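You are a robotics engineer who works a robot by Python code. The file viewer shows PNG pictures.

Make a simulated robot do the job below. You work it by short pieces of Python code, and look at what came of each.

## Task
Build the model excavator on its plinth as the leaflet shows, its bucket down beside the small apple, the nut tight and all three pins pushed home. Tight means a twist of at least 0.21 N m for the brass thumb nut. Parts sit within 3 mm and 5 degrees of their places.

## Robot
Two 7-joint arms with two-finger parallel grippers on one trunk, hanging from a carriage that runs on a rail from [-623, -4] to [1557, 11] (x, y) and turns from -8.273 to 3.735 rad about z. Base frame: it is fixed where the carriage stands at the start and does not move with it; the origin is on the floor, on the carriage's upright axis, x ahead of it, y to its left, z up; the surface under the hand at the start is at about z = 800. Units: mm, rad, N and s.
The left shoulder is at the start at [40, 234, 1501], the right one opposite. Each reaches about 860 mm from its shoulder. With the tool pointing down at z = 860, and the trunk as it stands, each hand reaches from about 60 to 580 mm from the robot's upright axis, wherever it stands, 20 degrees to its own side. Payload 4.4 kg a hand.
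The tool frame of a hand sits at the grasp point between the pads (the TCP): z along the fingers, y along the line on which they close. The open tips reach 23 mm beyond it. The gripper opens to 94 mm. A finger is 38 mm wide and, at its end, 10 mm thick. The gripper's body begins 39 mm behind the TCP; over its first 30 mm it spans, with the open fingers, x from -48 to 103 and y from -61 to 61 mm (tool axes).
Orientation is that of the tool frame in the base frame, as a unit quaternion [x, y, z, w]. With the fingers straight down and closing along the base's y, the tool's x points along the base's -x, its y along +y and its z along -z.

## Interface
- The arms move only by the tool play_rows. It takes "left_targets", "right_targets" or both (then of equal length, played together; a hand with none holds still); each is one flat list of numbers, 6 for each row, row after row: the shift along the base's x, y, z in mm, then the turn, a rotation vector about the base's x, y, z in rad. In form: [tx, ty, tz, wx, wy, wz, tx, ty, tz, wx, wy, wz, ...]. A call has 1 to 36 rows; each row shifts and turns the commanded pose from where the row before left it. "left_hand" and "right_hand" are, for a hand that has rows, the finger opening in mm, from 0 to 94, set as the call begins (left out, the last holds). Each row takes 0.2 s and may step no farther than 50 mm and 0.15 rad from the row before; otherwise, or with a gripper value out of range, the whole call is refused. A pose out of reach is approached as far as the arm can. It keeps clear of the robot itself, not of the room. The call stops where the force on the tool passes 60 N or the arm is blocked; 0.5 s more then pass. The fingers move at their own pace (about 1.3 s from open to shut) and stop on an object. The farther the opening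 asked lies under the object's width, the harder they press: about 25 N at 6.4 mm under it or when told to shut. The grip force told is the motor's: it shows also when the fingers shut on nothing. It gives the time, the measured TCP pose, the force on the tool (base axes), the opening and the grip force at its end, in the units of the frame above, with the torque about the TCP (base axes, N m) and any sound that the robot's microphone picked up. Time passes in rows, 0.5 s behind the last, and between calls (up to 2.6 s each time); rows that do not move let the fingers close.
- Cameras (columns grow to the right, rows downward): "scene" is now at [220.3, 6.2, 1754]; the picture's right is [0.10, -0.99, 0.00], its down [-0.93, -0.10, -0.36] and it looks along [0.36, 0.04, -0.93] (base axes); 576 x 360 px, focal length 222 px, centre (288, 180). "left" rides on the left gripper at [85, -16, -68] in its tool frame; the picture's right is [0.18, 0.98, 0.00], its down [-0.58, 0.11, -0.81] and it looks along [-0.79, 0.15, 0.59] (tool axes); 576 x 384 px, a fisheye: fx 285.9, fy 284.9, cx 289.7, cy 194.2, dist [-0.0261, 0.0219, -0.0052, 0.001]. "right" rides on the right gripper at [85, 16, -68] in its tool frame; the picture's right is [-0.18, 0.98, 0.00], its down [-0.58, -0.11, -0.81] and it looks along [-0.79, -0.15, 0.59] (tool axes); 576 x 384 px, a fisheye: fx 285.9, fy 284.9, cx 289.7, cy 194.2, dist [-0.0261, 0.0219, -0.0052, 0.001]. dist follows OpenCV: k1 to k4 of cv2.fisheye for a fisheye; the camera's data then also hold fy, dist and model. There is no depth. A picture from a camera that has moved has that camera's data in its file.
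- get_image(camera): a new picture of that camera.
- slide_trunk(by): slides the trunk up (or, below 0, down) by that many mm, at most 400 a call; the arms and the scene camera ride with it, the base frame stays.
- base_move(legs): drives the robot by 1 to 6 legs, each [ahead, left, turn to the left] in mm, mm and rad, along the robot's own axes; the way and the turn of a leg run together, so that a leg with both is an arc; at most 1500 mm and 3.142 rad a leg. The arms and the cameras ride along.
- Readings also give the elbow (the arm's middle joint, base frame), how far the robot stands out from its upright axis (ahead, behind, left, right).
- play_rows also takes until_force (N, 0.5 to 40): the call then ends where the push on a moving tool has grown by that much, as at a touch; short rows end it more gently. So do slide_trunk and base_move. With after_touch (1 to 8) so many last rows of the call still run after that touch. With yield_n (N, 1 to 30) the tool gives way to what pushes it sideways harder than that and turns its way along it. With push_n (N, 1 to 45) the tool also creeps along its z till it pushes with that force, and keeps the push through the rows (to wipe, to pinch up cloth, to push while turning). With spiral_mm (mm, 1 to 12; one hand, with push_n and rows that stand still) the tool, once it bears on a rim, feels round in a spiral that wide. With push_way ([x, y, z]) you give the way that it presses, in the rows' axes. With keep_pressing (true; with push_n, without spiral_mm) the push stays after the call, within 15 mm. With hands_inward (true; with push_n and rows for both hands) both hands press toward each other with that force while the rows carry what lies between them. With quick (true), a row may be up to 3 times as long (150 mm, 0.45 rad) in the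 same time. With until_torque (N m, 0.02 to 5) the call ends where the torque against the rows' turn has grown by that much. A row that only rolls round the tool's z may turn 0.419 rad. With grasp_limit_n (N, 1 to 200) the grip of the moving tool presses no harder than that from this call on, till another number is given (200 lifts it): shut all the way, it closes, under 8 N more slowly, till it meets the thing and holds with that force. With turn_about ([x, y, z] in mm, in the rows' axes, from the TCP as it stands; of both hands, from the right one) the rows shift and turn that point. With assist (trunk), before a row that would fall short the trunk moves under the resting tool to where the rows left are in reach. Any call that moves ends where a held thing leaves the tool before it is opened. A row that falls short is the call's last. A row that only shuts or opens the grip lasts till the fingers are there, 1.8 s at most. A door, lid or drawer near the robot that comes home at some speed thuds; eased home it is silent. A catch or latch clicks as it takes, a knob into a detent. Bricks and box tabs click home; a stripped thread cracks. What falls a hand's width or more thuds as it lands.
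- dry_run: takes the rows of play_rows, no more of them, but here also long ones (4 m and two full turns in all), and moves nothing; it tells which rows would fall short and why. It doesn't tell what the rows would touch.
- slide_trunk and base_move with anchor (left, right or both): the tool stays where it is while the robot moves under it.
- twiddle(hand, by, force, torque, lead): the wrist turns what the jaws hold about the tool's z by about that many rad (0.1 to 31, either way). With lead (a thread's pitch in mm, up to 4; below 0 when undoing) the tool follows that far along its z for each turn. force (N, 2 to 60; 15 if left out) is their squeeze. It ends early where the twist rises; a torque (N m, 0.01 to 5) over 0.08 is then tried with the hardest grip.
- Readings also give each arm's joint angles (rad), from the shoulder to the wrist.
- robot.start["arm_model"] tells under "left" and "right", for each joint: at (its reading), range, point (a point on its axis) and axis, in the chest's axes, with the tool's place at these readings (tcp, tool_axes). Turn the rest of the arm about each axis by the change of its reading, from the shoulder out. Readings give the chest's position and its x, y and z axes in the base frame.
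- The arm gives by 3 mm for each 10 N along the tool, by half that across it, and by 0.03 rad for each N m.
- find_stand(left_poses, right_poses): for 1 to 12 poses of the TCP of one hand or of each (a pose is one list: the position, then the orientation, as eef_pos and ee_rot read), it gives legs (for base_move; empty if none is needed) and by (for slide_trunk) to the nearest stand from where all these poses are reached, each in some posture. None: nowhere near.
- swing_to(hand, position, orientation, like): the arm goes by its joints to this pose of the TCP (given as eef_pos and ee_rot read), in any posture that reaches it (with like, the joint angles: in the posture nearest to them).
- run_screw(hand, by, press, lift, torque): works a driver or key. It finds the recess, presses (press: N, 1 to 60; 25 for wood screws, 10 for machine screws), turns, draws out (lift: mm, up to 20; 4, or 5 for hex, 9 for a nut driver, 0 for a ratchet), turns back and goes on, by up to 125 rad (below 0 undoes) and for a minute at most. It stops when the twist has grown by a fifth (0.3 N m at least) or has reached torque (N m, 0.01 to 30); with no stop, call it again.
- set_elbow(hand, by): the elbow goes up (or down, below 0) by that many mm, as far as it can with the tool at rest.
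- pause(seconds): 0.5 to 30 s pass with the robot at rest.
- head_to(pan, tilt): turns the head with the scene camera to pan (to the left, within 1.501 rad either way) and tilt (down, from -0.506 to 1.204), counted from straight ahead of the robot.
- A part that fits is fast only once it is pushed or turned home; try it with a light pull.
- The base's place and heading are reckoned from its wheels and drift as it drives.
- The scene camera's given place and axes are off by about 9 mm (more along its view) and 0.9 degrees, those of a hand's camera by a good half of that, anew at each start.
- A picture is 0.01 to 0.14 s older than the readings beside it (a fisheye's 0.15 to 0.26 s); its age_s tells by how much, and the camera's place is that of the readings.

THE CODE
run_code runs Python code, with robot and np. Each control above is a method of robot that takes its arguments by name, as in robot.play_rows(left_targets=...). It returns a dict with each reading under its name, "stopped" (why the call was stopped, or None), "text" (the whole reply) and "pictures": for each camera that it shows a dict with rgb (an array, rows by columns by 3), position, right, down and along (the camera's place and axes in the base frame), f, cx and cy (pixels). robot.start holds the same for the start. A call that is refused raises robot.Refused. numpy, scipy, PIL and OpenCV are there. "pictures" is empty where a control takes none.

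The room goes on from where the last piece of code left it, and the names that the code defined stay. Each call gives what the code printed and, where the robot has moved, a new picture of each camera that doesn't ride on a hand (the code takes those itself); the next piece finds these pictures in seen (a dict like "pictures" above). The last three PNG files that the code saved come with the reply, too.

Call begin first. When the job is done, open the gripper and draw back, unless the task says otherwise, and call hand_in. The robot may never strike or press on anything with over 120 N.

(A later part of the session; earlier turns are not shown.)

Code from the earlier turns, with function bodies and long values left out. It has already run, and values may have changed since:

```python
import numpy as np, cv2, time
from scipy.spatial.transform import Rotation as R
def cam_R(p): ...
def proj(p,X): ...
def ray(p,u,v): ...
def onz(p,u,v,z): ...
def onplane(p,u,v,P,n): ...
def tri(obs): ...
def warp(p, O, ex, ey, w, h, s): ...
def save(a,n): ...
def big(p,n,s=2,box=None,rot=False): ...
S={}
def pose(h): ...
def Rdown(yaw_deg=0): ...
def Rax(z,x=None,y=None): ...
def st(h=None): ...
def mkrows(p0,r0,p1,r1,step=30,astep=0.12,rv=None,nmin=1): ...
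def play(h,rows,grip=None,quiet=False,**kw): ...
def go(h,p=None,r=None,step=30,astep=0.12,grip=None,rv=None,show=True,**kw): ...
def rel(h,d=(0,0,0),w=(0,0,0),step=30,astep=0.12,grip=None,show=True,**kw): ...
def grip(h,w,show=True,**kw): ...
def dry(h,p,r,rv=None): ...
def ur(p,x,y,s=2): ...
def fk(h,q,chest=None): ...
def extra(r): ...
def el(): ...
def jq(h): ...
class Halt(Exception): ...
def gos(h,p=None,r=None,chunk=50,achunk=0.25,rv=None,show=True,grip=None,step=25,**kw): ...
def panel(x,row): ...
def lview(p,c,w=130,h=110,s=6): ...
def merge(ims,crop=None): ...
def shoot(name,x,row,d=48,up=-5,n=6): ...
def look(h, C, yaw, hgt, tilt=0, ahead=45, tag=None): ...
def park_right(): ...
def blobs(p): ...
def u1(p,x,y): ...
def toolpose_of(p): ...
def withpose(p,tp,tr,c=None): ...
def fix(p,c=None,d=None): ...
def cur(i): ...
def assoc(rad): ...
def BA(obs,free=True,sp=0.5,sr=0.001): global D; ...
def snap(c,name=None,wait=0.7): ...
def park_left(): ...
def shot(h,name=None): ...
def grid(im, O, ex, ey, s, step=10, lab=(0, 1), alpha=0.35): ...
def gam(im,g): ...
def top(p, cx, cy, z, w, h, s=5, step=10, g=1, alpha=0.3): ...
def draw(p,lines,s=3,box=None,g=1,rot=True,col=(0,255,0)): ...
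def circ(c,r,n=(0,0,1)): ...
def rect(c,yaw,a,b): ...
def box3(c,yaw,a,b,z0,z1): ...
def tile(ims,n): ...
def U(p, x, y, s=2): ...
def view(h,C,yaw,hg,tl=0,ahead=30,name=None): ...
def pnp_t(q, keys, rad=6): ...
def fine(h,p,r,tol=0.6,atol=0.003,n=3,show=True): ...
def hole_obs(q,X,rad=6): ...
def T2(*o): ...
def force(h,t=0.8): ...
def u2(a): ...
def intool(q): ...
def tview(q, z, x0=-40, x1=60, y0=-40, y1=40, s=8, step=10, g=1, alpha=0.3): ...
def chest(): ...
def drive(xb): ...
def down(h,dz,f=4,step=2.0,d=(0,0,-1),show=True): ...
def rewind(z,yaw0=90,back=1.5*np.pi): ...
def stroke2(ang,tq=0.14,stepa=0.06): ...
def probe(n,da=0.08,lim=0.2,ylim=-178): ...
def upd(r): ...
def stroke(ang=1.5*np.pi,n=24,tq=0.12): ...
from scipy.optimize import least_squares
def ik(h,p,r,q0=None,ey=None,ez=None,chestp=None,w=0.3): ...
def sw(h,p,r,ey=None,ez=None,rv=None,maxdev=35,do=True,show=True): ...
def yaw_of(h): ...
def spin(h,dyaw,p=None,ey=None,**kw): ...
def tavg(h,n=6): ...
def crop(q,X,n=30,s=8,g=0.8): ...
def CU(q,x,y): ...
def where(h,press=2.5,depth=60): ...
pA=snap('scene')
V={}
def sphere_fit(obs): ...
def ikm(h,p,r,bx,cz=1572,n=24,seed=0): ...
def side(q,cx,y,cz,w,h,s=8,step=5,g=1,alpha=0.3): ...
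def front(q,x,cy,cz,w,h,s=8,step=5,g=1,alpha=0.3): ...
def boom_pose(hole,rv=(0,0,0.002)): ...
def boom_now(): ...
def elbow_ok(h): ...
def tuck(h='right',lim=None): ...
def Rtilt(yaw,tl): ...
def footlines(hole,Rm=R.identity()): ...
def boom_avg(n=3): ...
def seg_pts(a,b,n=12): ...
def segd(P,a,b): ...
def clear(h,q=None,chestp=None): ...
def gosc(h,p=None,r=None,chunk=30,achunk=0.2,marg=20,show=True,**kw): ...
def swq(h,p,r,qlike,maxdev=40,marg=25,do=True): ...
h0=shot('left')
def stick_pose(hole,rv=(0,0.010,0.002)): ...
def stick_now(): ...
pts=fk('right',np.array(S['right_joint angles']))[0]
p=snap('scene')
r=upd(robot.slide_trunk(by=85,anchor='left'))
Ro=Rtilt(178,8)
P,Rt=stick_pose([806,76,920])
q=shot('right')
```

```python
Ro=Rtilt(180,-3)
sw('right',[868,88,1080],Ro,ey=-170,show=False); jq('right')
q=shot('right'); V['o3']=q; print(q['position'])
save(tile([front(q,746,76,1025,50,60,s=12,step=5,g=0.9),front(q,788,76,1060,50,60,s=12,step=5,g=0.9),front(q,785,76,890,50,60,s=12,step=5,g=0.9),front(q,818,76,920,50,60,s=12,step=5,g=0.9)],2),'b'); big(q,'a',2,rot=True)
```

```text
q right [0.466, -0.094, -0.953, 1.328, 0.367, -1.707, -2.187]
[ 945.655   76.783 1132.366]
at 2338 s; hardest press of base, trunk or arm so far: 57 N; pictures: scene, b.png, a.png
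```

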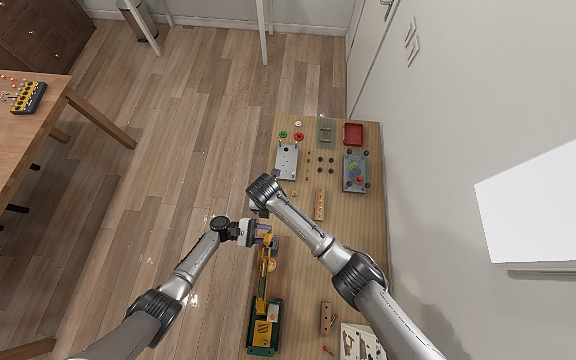

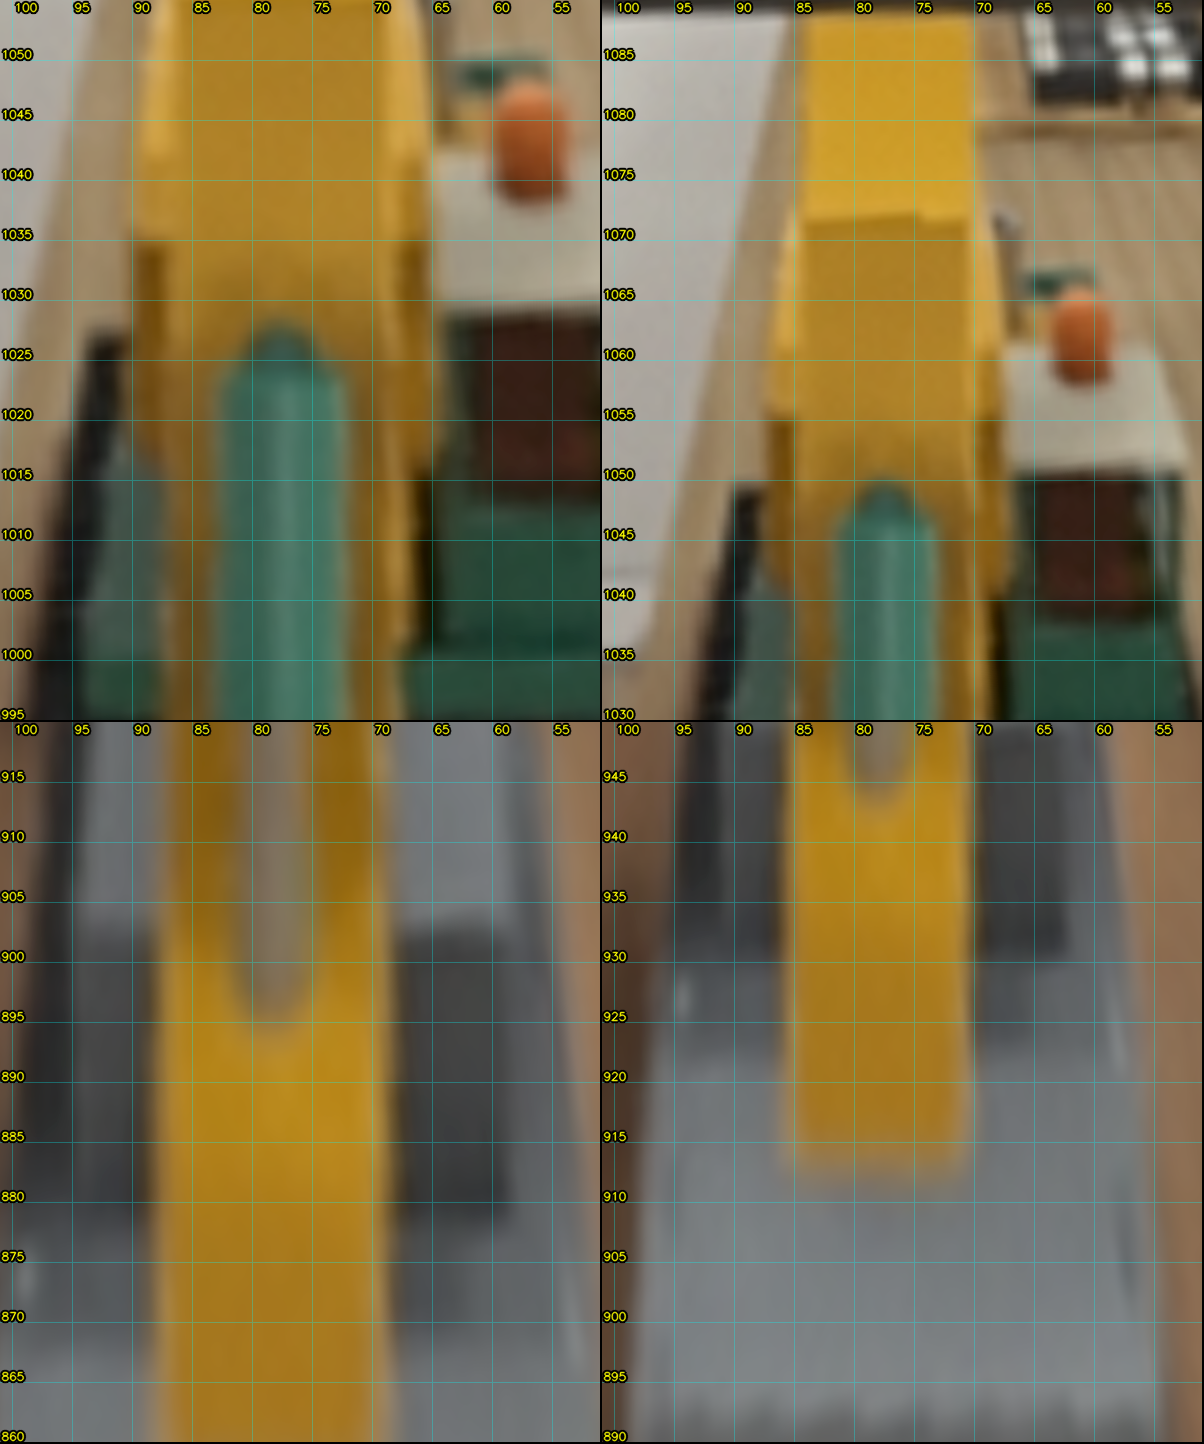

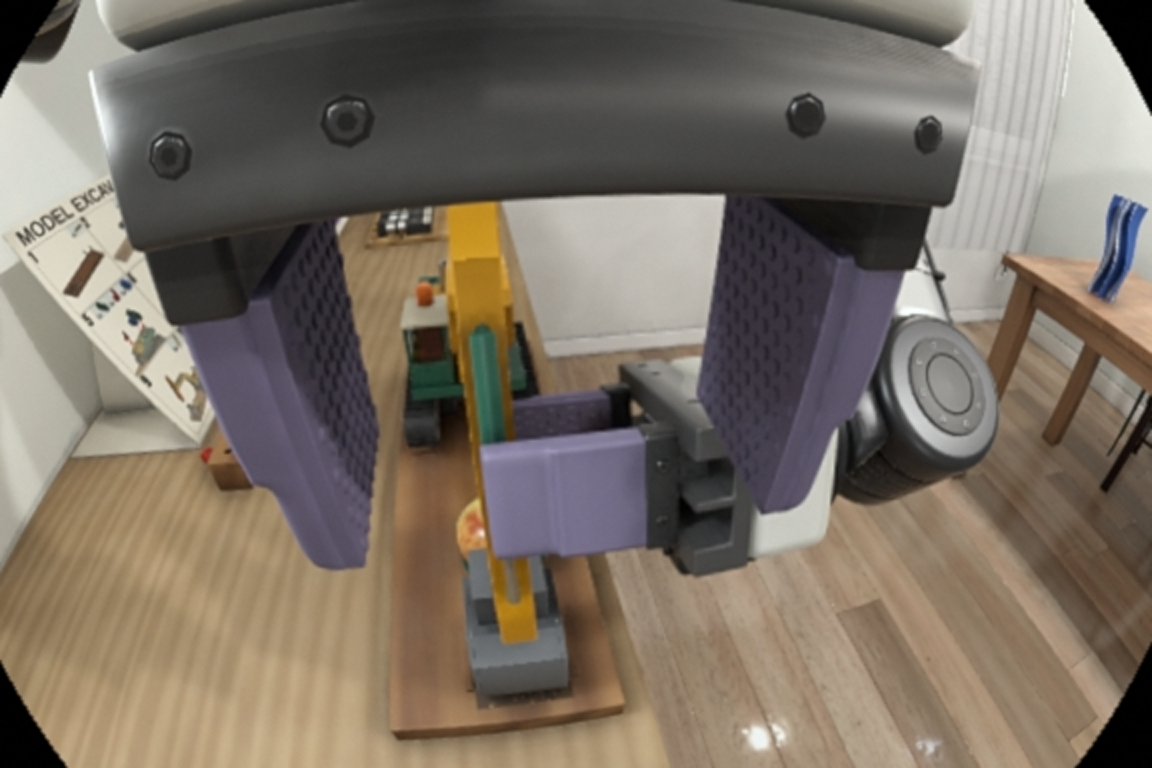

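```python
def obs_stick(xs=None,name='b'):
    q=shot('right'); lo,up,_=stick_now()
    save(tile([front(q,746,77,1030,40,40,s=14,step=5,g=0.9),front(q,up[0]+16,77,up[2]+5,40,40,s=14,step=5,g=0.9),front(q,785,77,892,44,40,s=14,step=5,g=0.8),front(q,lo[0]+11,77,lo[2],40,40,s=14,step=5,g=0.8)],2),name); return q
rel('left',[0,-0.4,-1],[-0.009,0,0],show=False); print(stick_now())
s=down('left',14,f=2.2,step=1,d=(-1,0,0)); print(stick_now())
q=obs_stick(); ql=shot('left'); big(ql,'a',2,rot=True)
```

```text
(array([806.9,  76.4, 919.8]), array([ 770. ,   77.4, 1055.6]), array([-0.36,  0.52, -0.24]))
  down STOP [785.5, 95.3, 990.6] F [0.3 0.4 0.1] T [-0.02  0.04  0.01] w 38.2  
(array([798.2,  76.1, 919.6]), array([ 761.6,   77.1, 1055.5]), array([-0.38,  0.63, -0.13]))
at 2344 s; hardest press of base, trunk or arm so far: 57 N; pictures: scene, b.png, a.png
```

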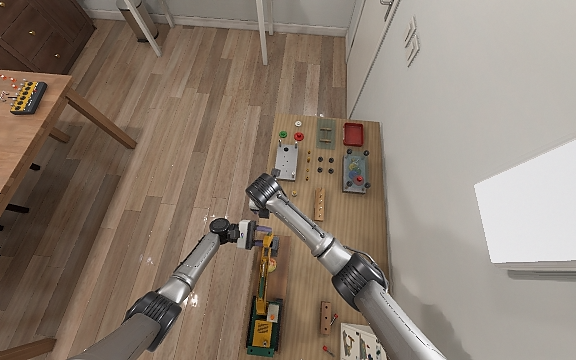

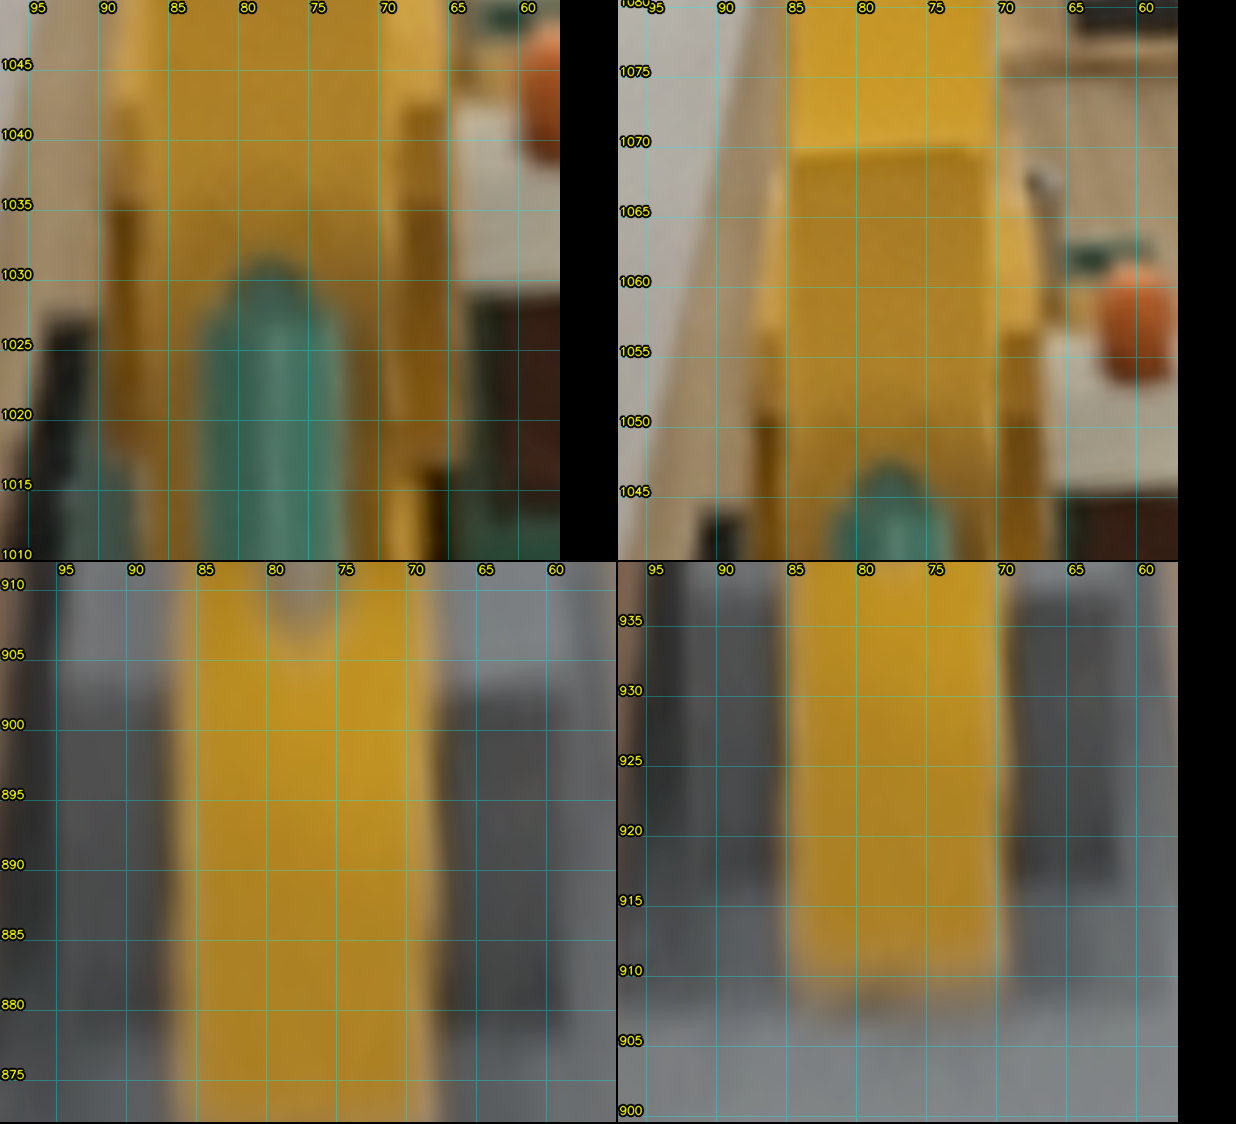

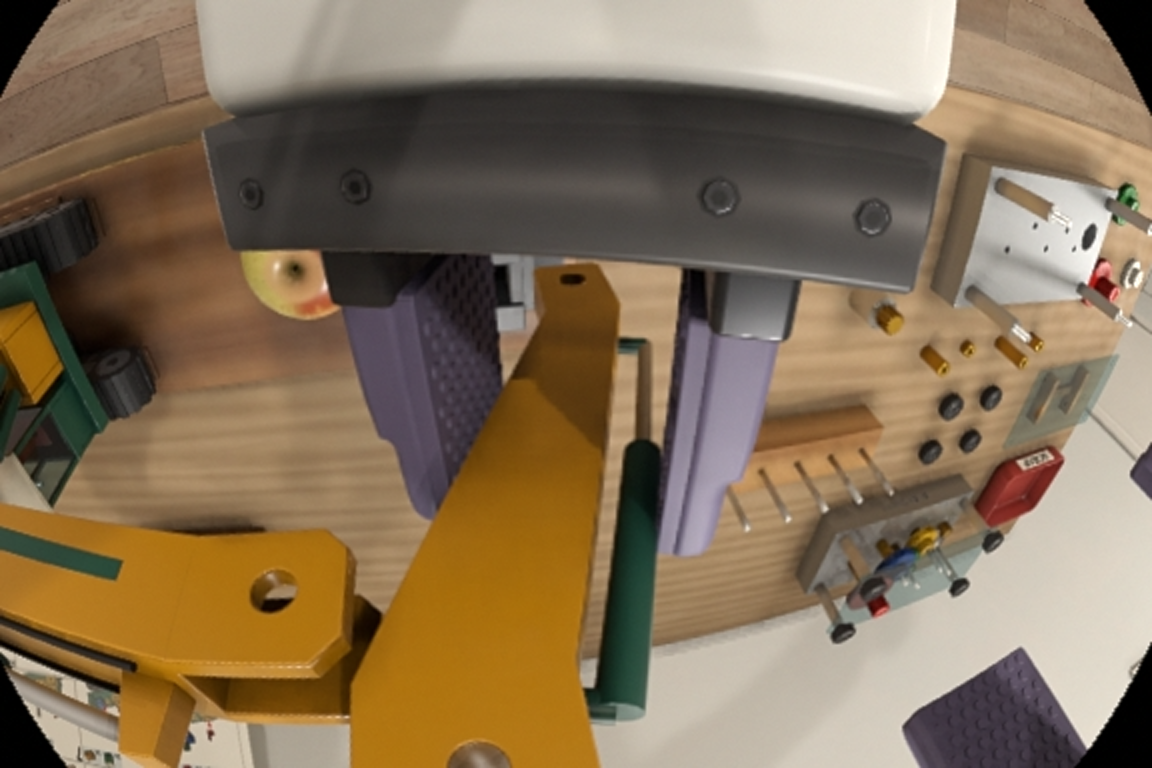

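```python
rel('left',[0.5,-0.4,0],show=False)
s=down('left',8,f=2.5,step=0.7,d=(-1,0,0)); print(stick_now())
q=obs_stick(); ql=shot('left'); big(ql,'a',3,(330,0,576,200),rot=True)
```

```text
down STOP [785.0, 94.4, 990.8] F [0.8 0.8 0.5] T [-0.02  0.08 -0.01] w 38.2  
(array([797.7,  75.2, 919.8]), array([ 761.1,   76.2, 1055.7]), array([-0.38,  0.63, -0.13]))
at 2347 s; hardest press of base, trunk or arm so far: 57 N; pictures: scene, b.png, a.png
```

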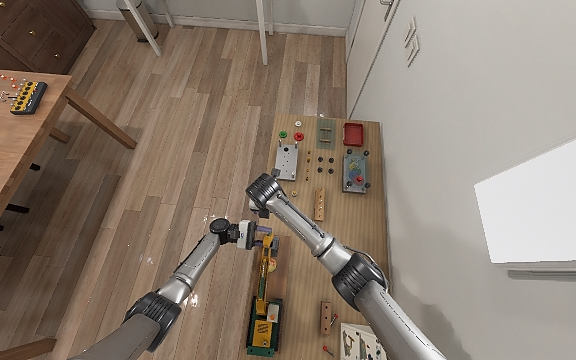

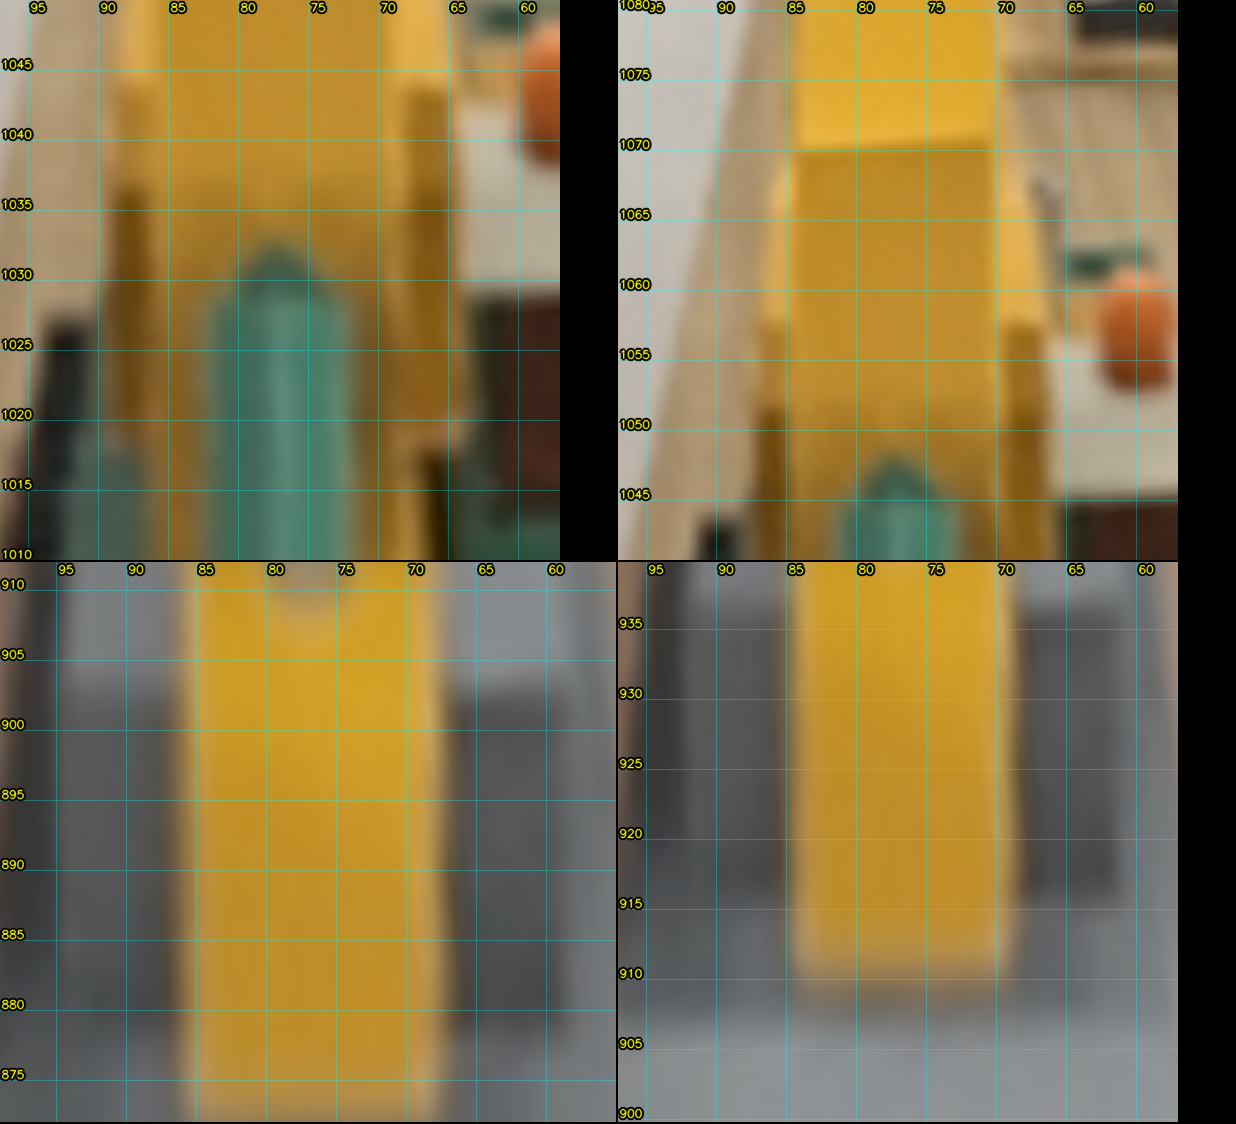

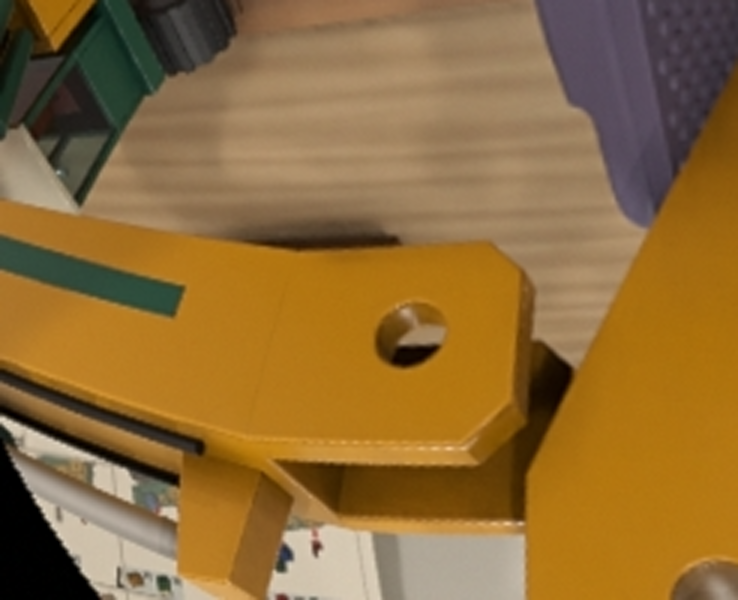

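```python
Fa,Ta,_=tavg('left',5); print(Fa,Ta)
rel('left',[2,0,0],show=False); rel('left',[0,1.2,0],show=False); print(stick_now()); Fb,Tb,_=tavg('left',4); print(Fb,Tb)
s=down('left',9,f=2.5,step=0.7,d=(-1,0,0)); print(stick_now())
q=obs_stick(); ql=shot('left'); big(ql,'a',3,(330,0,576,200),rot=True)
```

```text
[-0.36 -0.4  -0.44] [0.012 0.004 0.02 ]
(array([798.9,  77.2, 917.6]), array([ 762. ,   78.2, 1053.4]), array([-0.36,  0.52, -0.24]))
[-0.15   0.125 -1.   ] [ 0.02  -0.005 -0.015]
  down STOP [785.1, 95.6, 990.0] F [1.4 0.3 1. ] T [-0.02  0.11  0.  ] w 38.2  
(array([797.7,  76.3, 919. ]), array([ 761.2,   77.5, 1054.9]), array([-0.43,  0.7 , -0.2 ]))
at 2357 s; hardest press of base, trunk or arm so far: 57 N; pictures: scene, b.png, a.png
```

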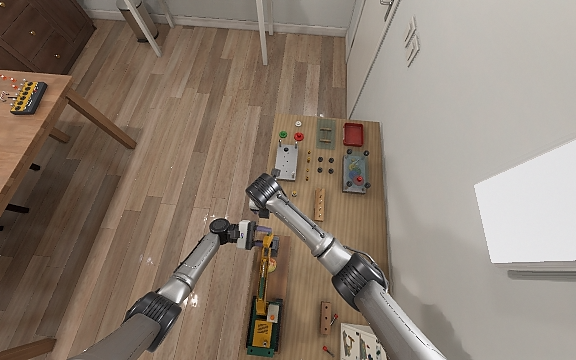

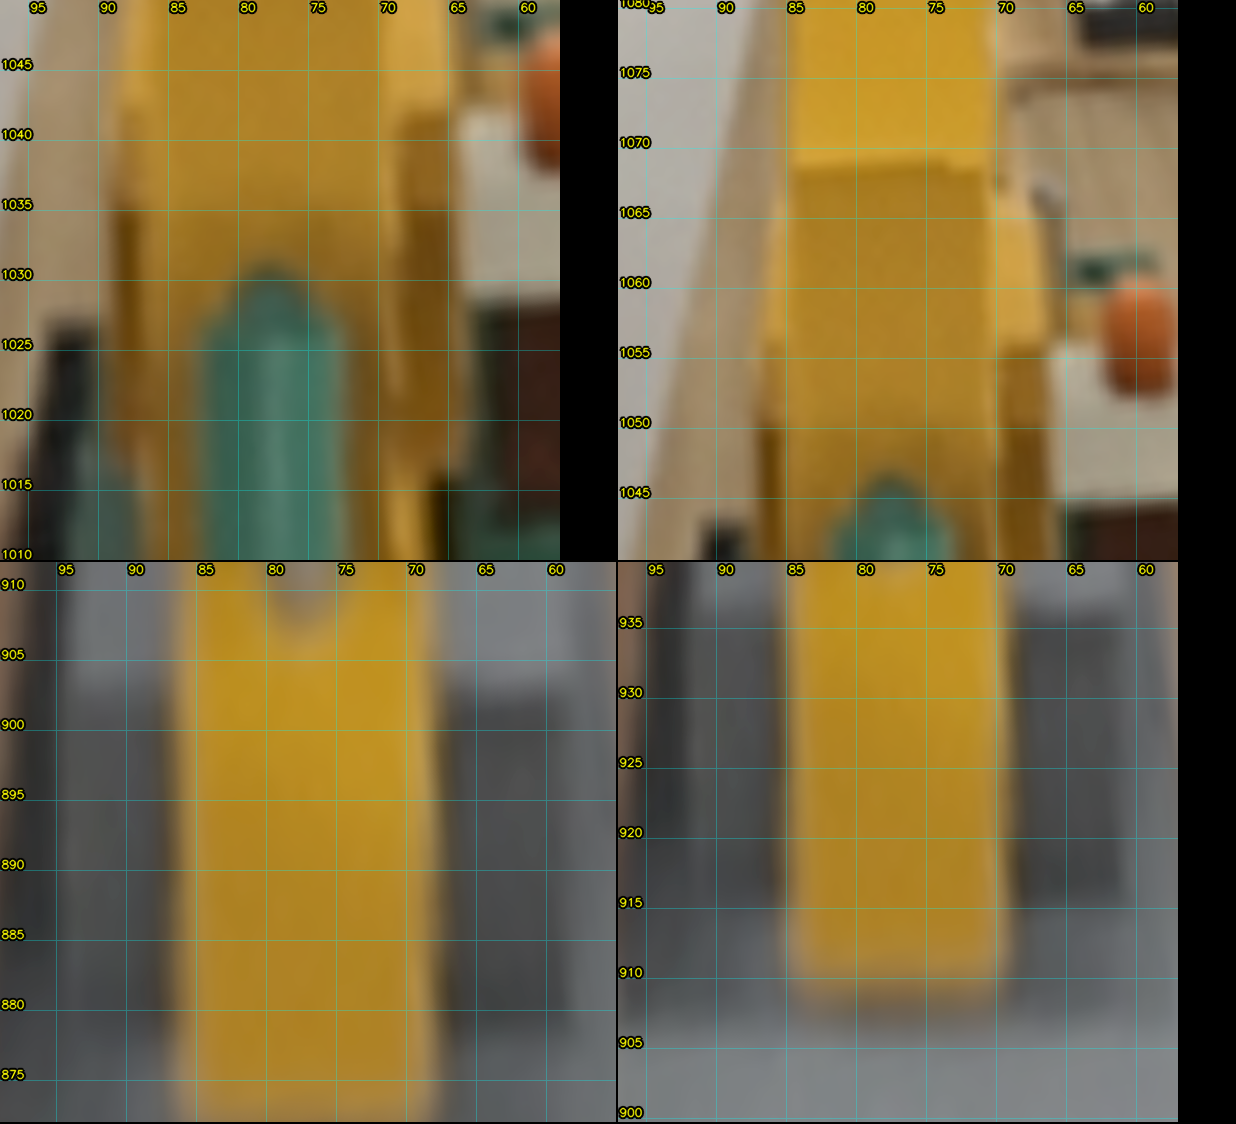

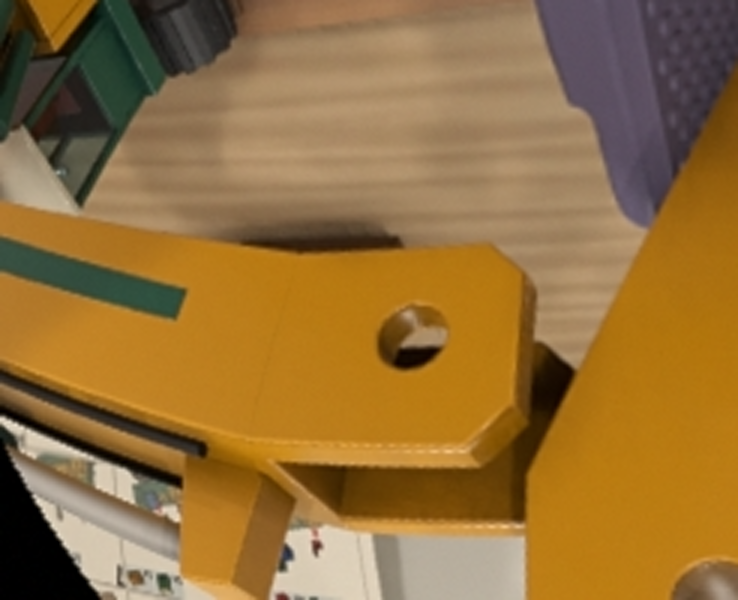

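```python
def C3(q,x,y,box=(330,0,576,200),s=3): return (q,box[2]-0.5-(x+0.5)/s,box[3]-0.5-(y+0.5)/s)
ti=intool(ql)
pts=[((8.0,12.4,-13.2),(492,244)),((12.8,12.4,-8.5),(527,278)),((12.8,12.4,8.5),(514,405)),((8.0,12.4,13.2),(470,446)),((0,12.4,0),(413,336)),((-19,12.4,13.2),(250,437)),((-19,12.4,-13.2),(298,253)),((8,8.1,13.2),(480,466)),((12.8,8.1,8.5),(528,424))]
Xm=np.array([a for a,b in pts]); uv=np.array([C3(ti,*b)[1:] for a,b in pts])
x0=np.r_[ql['tr'].inv().apply(np.array([733,76.5,1025])-ql['tp']),(ql['tr'].inv()*R.from_euler('y',0.5,degrees=True)).as_rotvec()]
f=lambda x:np.r_[(proj(ti,x[:3]+R.from_rotvec(x[3:]).apply(Xm))-uv).ravel(),20*(R.from_rotvec(x[3:])*R.from_rotvec(x0[3:]).inv()).as_rotvec()]
s=least_squares(f,x0); print(s.x[:3].round(2),x0[:3].round(2),s.fun.round(1))
Rk_=R.from_rotvec(s.x[3:]); print('fork rot in world',np.degrees((ql['tr']*Rk_).as_rotvec()).round(2),'tip centre in tool',(s.x[:3]+Rk_.apply([12.8,0,8.5])).round(2))
L=[s.x[:3]+Rk_.apply(np.array([[-19,y,-13.2],[8,y,-13.2],[12.8,y,-8.5],[12.8,y,8.5],[8,y,13.2],[-19,y,13.2]])) for y in (12.4,8.1,-8.1,-12.4)]
save(draw(ti,L,6,(360,0,520,140),0.8),'a')
save(tile([top(V['t2'],520,-78,815,150,50,s=8,step=10,g=0.7),top(h0,520,-78,815,150,50,s=8,step=10,g=0.7)],1),'b')
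```

```text
[51.65 40.05 21.23] [50.53 37.01 18.41] [ 0.1 -0.5  0.3  1.  -0.4 -0.2  0.6 -0.1 -0.1 -1.3  0.5  0.1 -0.5  0.3 -0.8  0.8  0.2 -0.1 -0.4 -0.1  0.1]
fork rot in world [ 0.58  0.09 -1.01] tip centre in tool [55.23 25.11 21.57]
at 2357 s; hardest press of base, trunk or arm so far: 57 N; pictures: a.png, b.png
```

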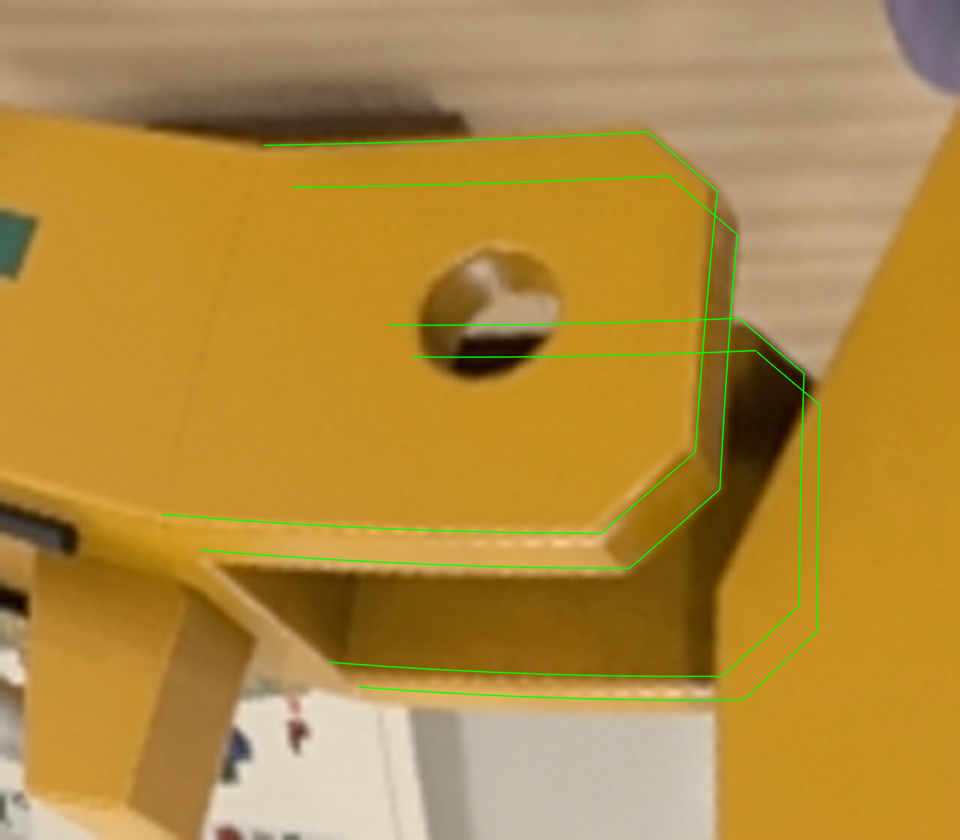

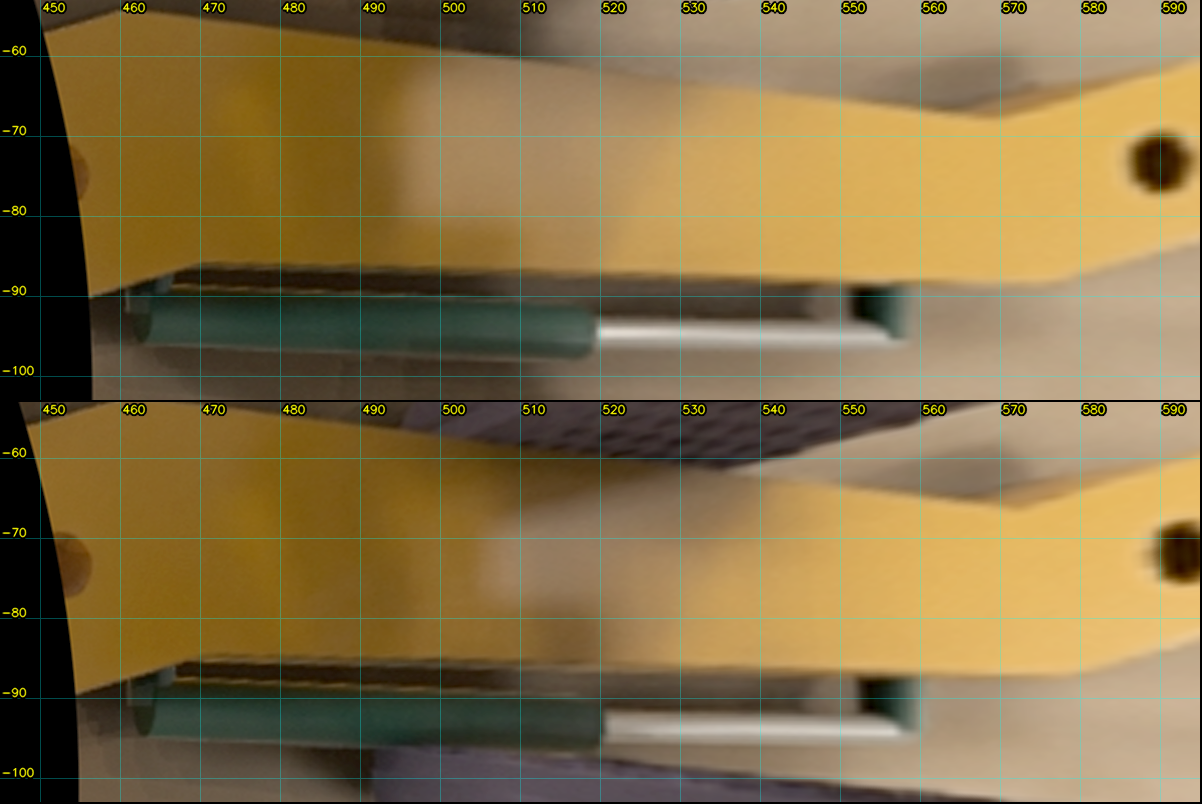

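```python
rel('left',[3,0,0],show=False); rel('left',[0,-1.9,0],show=False); print(stick_now())
q=obs_stick(name='a')
s=down('left',10,f=2.5,step=0.7,d=(-1,0,0)); print(stick_now())
q=obs_stick(); ql=shot('left'); big(ql,'c',3,(330,0,576,200),rot=True)
```

```text
(array([801.1,  74.3, 918.7]), array([ 764.3,   75.1, 1054.5]), array([-0.34,  0.57, -0.06]))
  down STOP [786.1, 94.0, 990.4] F [ 1.8  0.5 -0.1] T [0.02 0.06 0.02] w 38.2  
(array([798.8,  74.8, 919.4]), array([ 762.2,   75.8, 1055.3]), array([-0.38,  0.63, -0.13]))
at 2363 s; hardest press of base, trunk or arm so far: 57 N; pictures: scene, a.png, b.png, c.png
```

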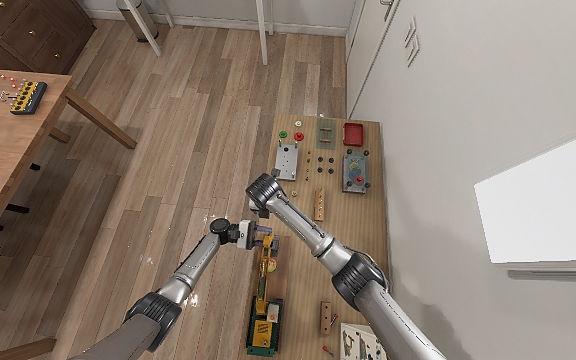

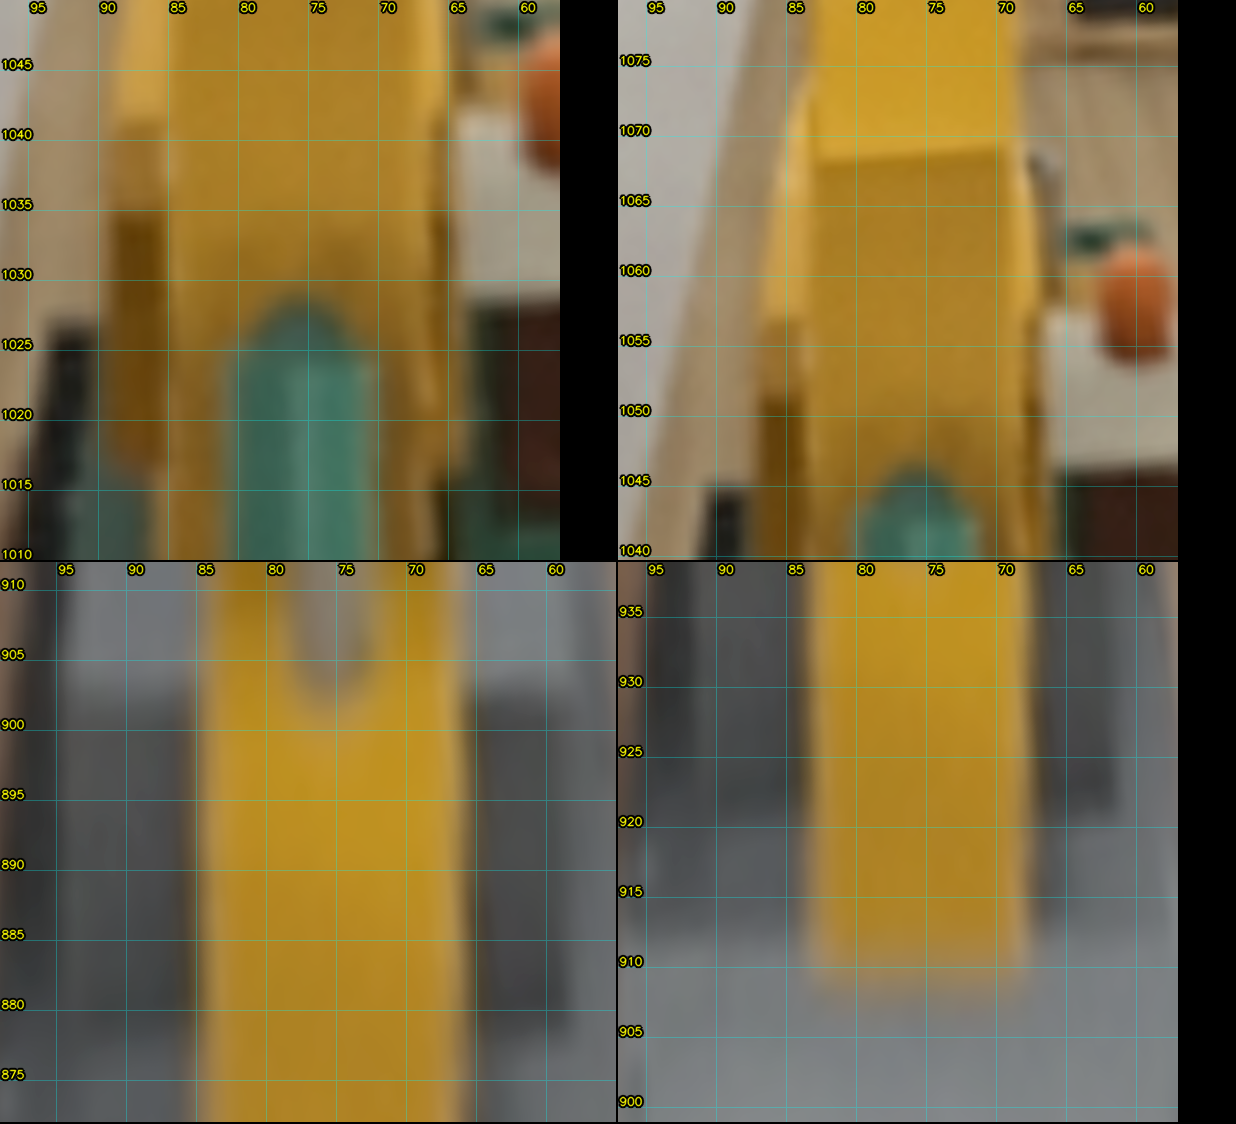

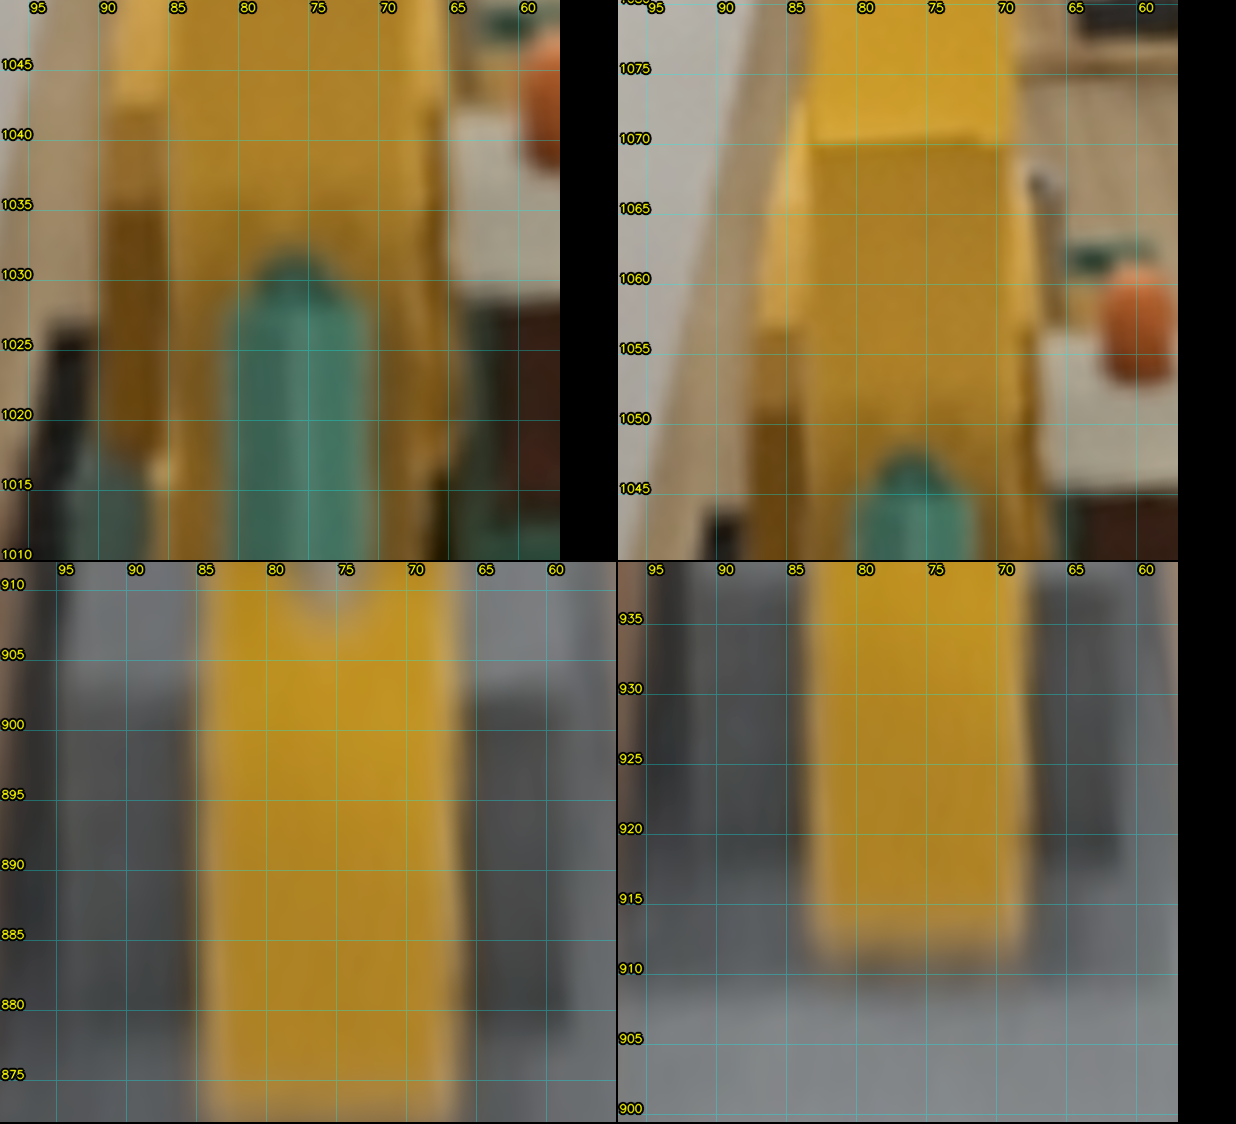

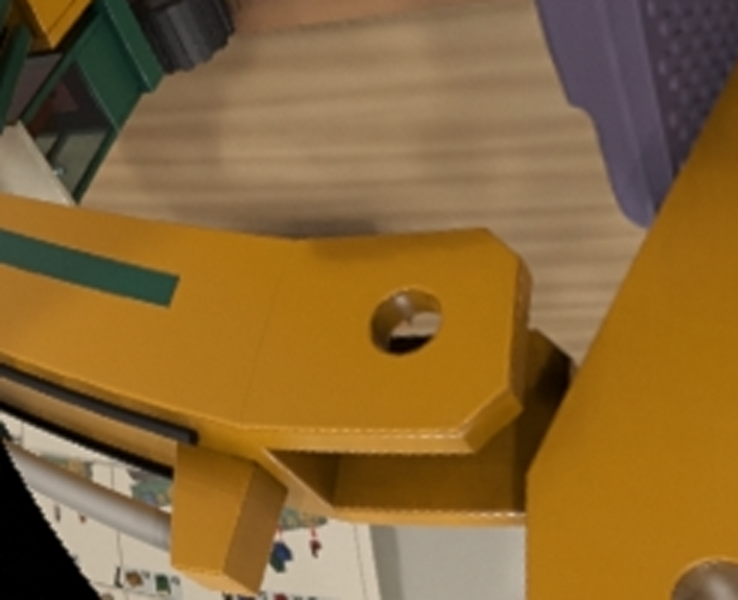

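```python
rel('left',[-0.8,0,0],show=False)
Fa,Ta,sa=tavg('left',10); pa=pose('left')[0]
qa=shot('left')
rel('left',[5,0,0],show=False); Fb,Tb,sb=tavg('left',10)
dF=Fa-Fb; dT=(Ta-Tb)*1000
print(Fa,Fb,dF.round(2),dT.round(0),pa)
r0=np.cross(dF,dT)/(dF@dF); u=dF/np.linalg.norm(dF)
for x in (735,745,755,765,790):
    t=(x-pa[0]-r0[0])/u[0]; print((pa+r0+t*u).round(1))
big(qa,'a',2,rot=True); p=snap('scene'); big(p,'b',6,(230,190,330,290))
```

```text
[ 2.51 -0.1   1.01] [-0.12  0.02 -0.61] [ 2.63 -0.12  1.62] [-31. 187.  60.] [785.5  94.2 989.6]
[ 735.    73.3 1029.6]
[ 745.    72.8 1035.7]
[ 755.    72.3 1041.9]
[ 765.    71.9 1048. ]
[ 790.    70.7 1063.4]
at 2377 s; hardest press of base, trunk or arm so far: 57 N; pictures: scene, a.png, b.png
```

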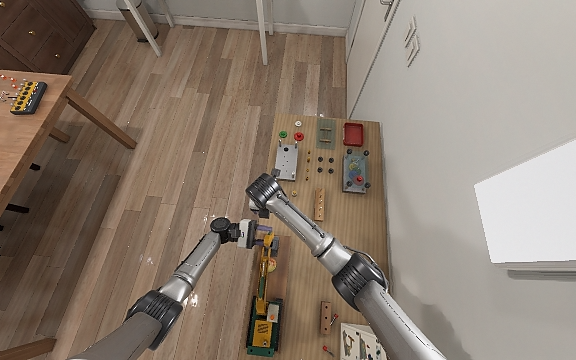

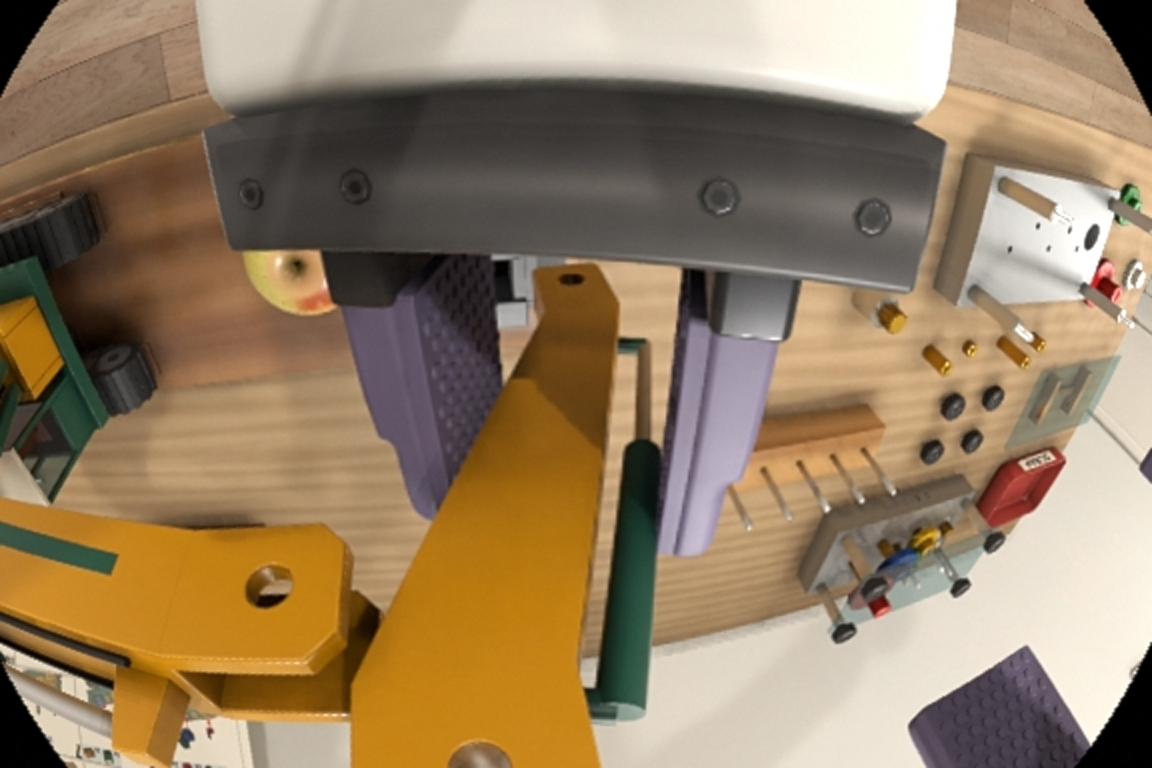

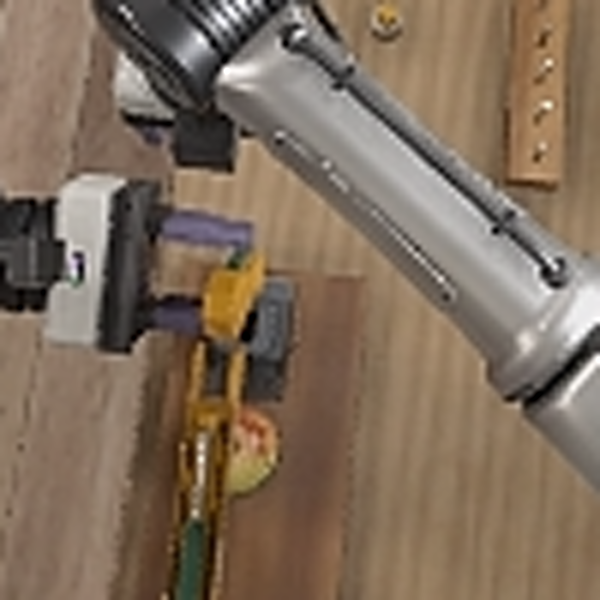

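```python
def probe_line(back=5,extra_push=0.8,n=8):
    rel('left',[-extra_push,0,0],show=False)
    Fa,Ta,sa=tavg('left',n); pa=pose('left')[0]; q=obs_stick()
    rel('left',[back,0,0],show=False); Fb,Tb,sb=tavg('left',n)
    dF=Fa-Fb; dT=(Ta-Tb)*1000; r0=np.cross(dF,dT)/(dF@dF); u=dF/np.linalg.norm(dF)
    print('  dF',dF.round(2),'contact',(pa+r0+(745-pa[0]-r0[0])/u[0]*u).round(1))
rel('left',[0,2.8,0],show=False); print(stick_now())
q=obs_stick(name='a')
s=down('left',12,f=2.5,step=0.7,d=(-1,0,0)); print(stick_now())
if s: probe_line()
else: obs_stick()
```

```text
(array([801.8,  78.3, 918.7]), array([ 764.9,   79.3, 1054.5]), array([-0.36,  0.52, -0.24]))
  down STOP [786.6, 97.5, 990.0] F [ 0.4 -0.4 -0.4] T [ 0.02  0.07 -0.02] w 38.2  
(array([799.3,  78.2, 919. ]), array([ 762.8,   79.3, 1054.9]), array([-0.47,  0.7 ,  0.03]))
  dF [ 1.42 -0.15  1.3 ] contact [ 745.    85.6 1025.6]
at 2392 s; hardest press of base, trunk or arm so far: 57 N; pictures: scene, a.png, b.png
```

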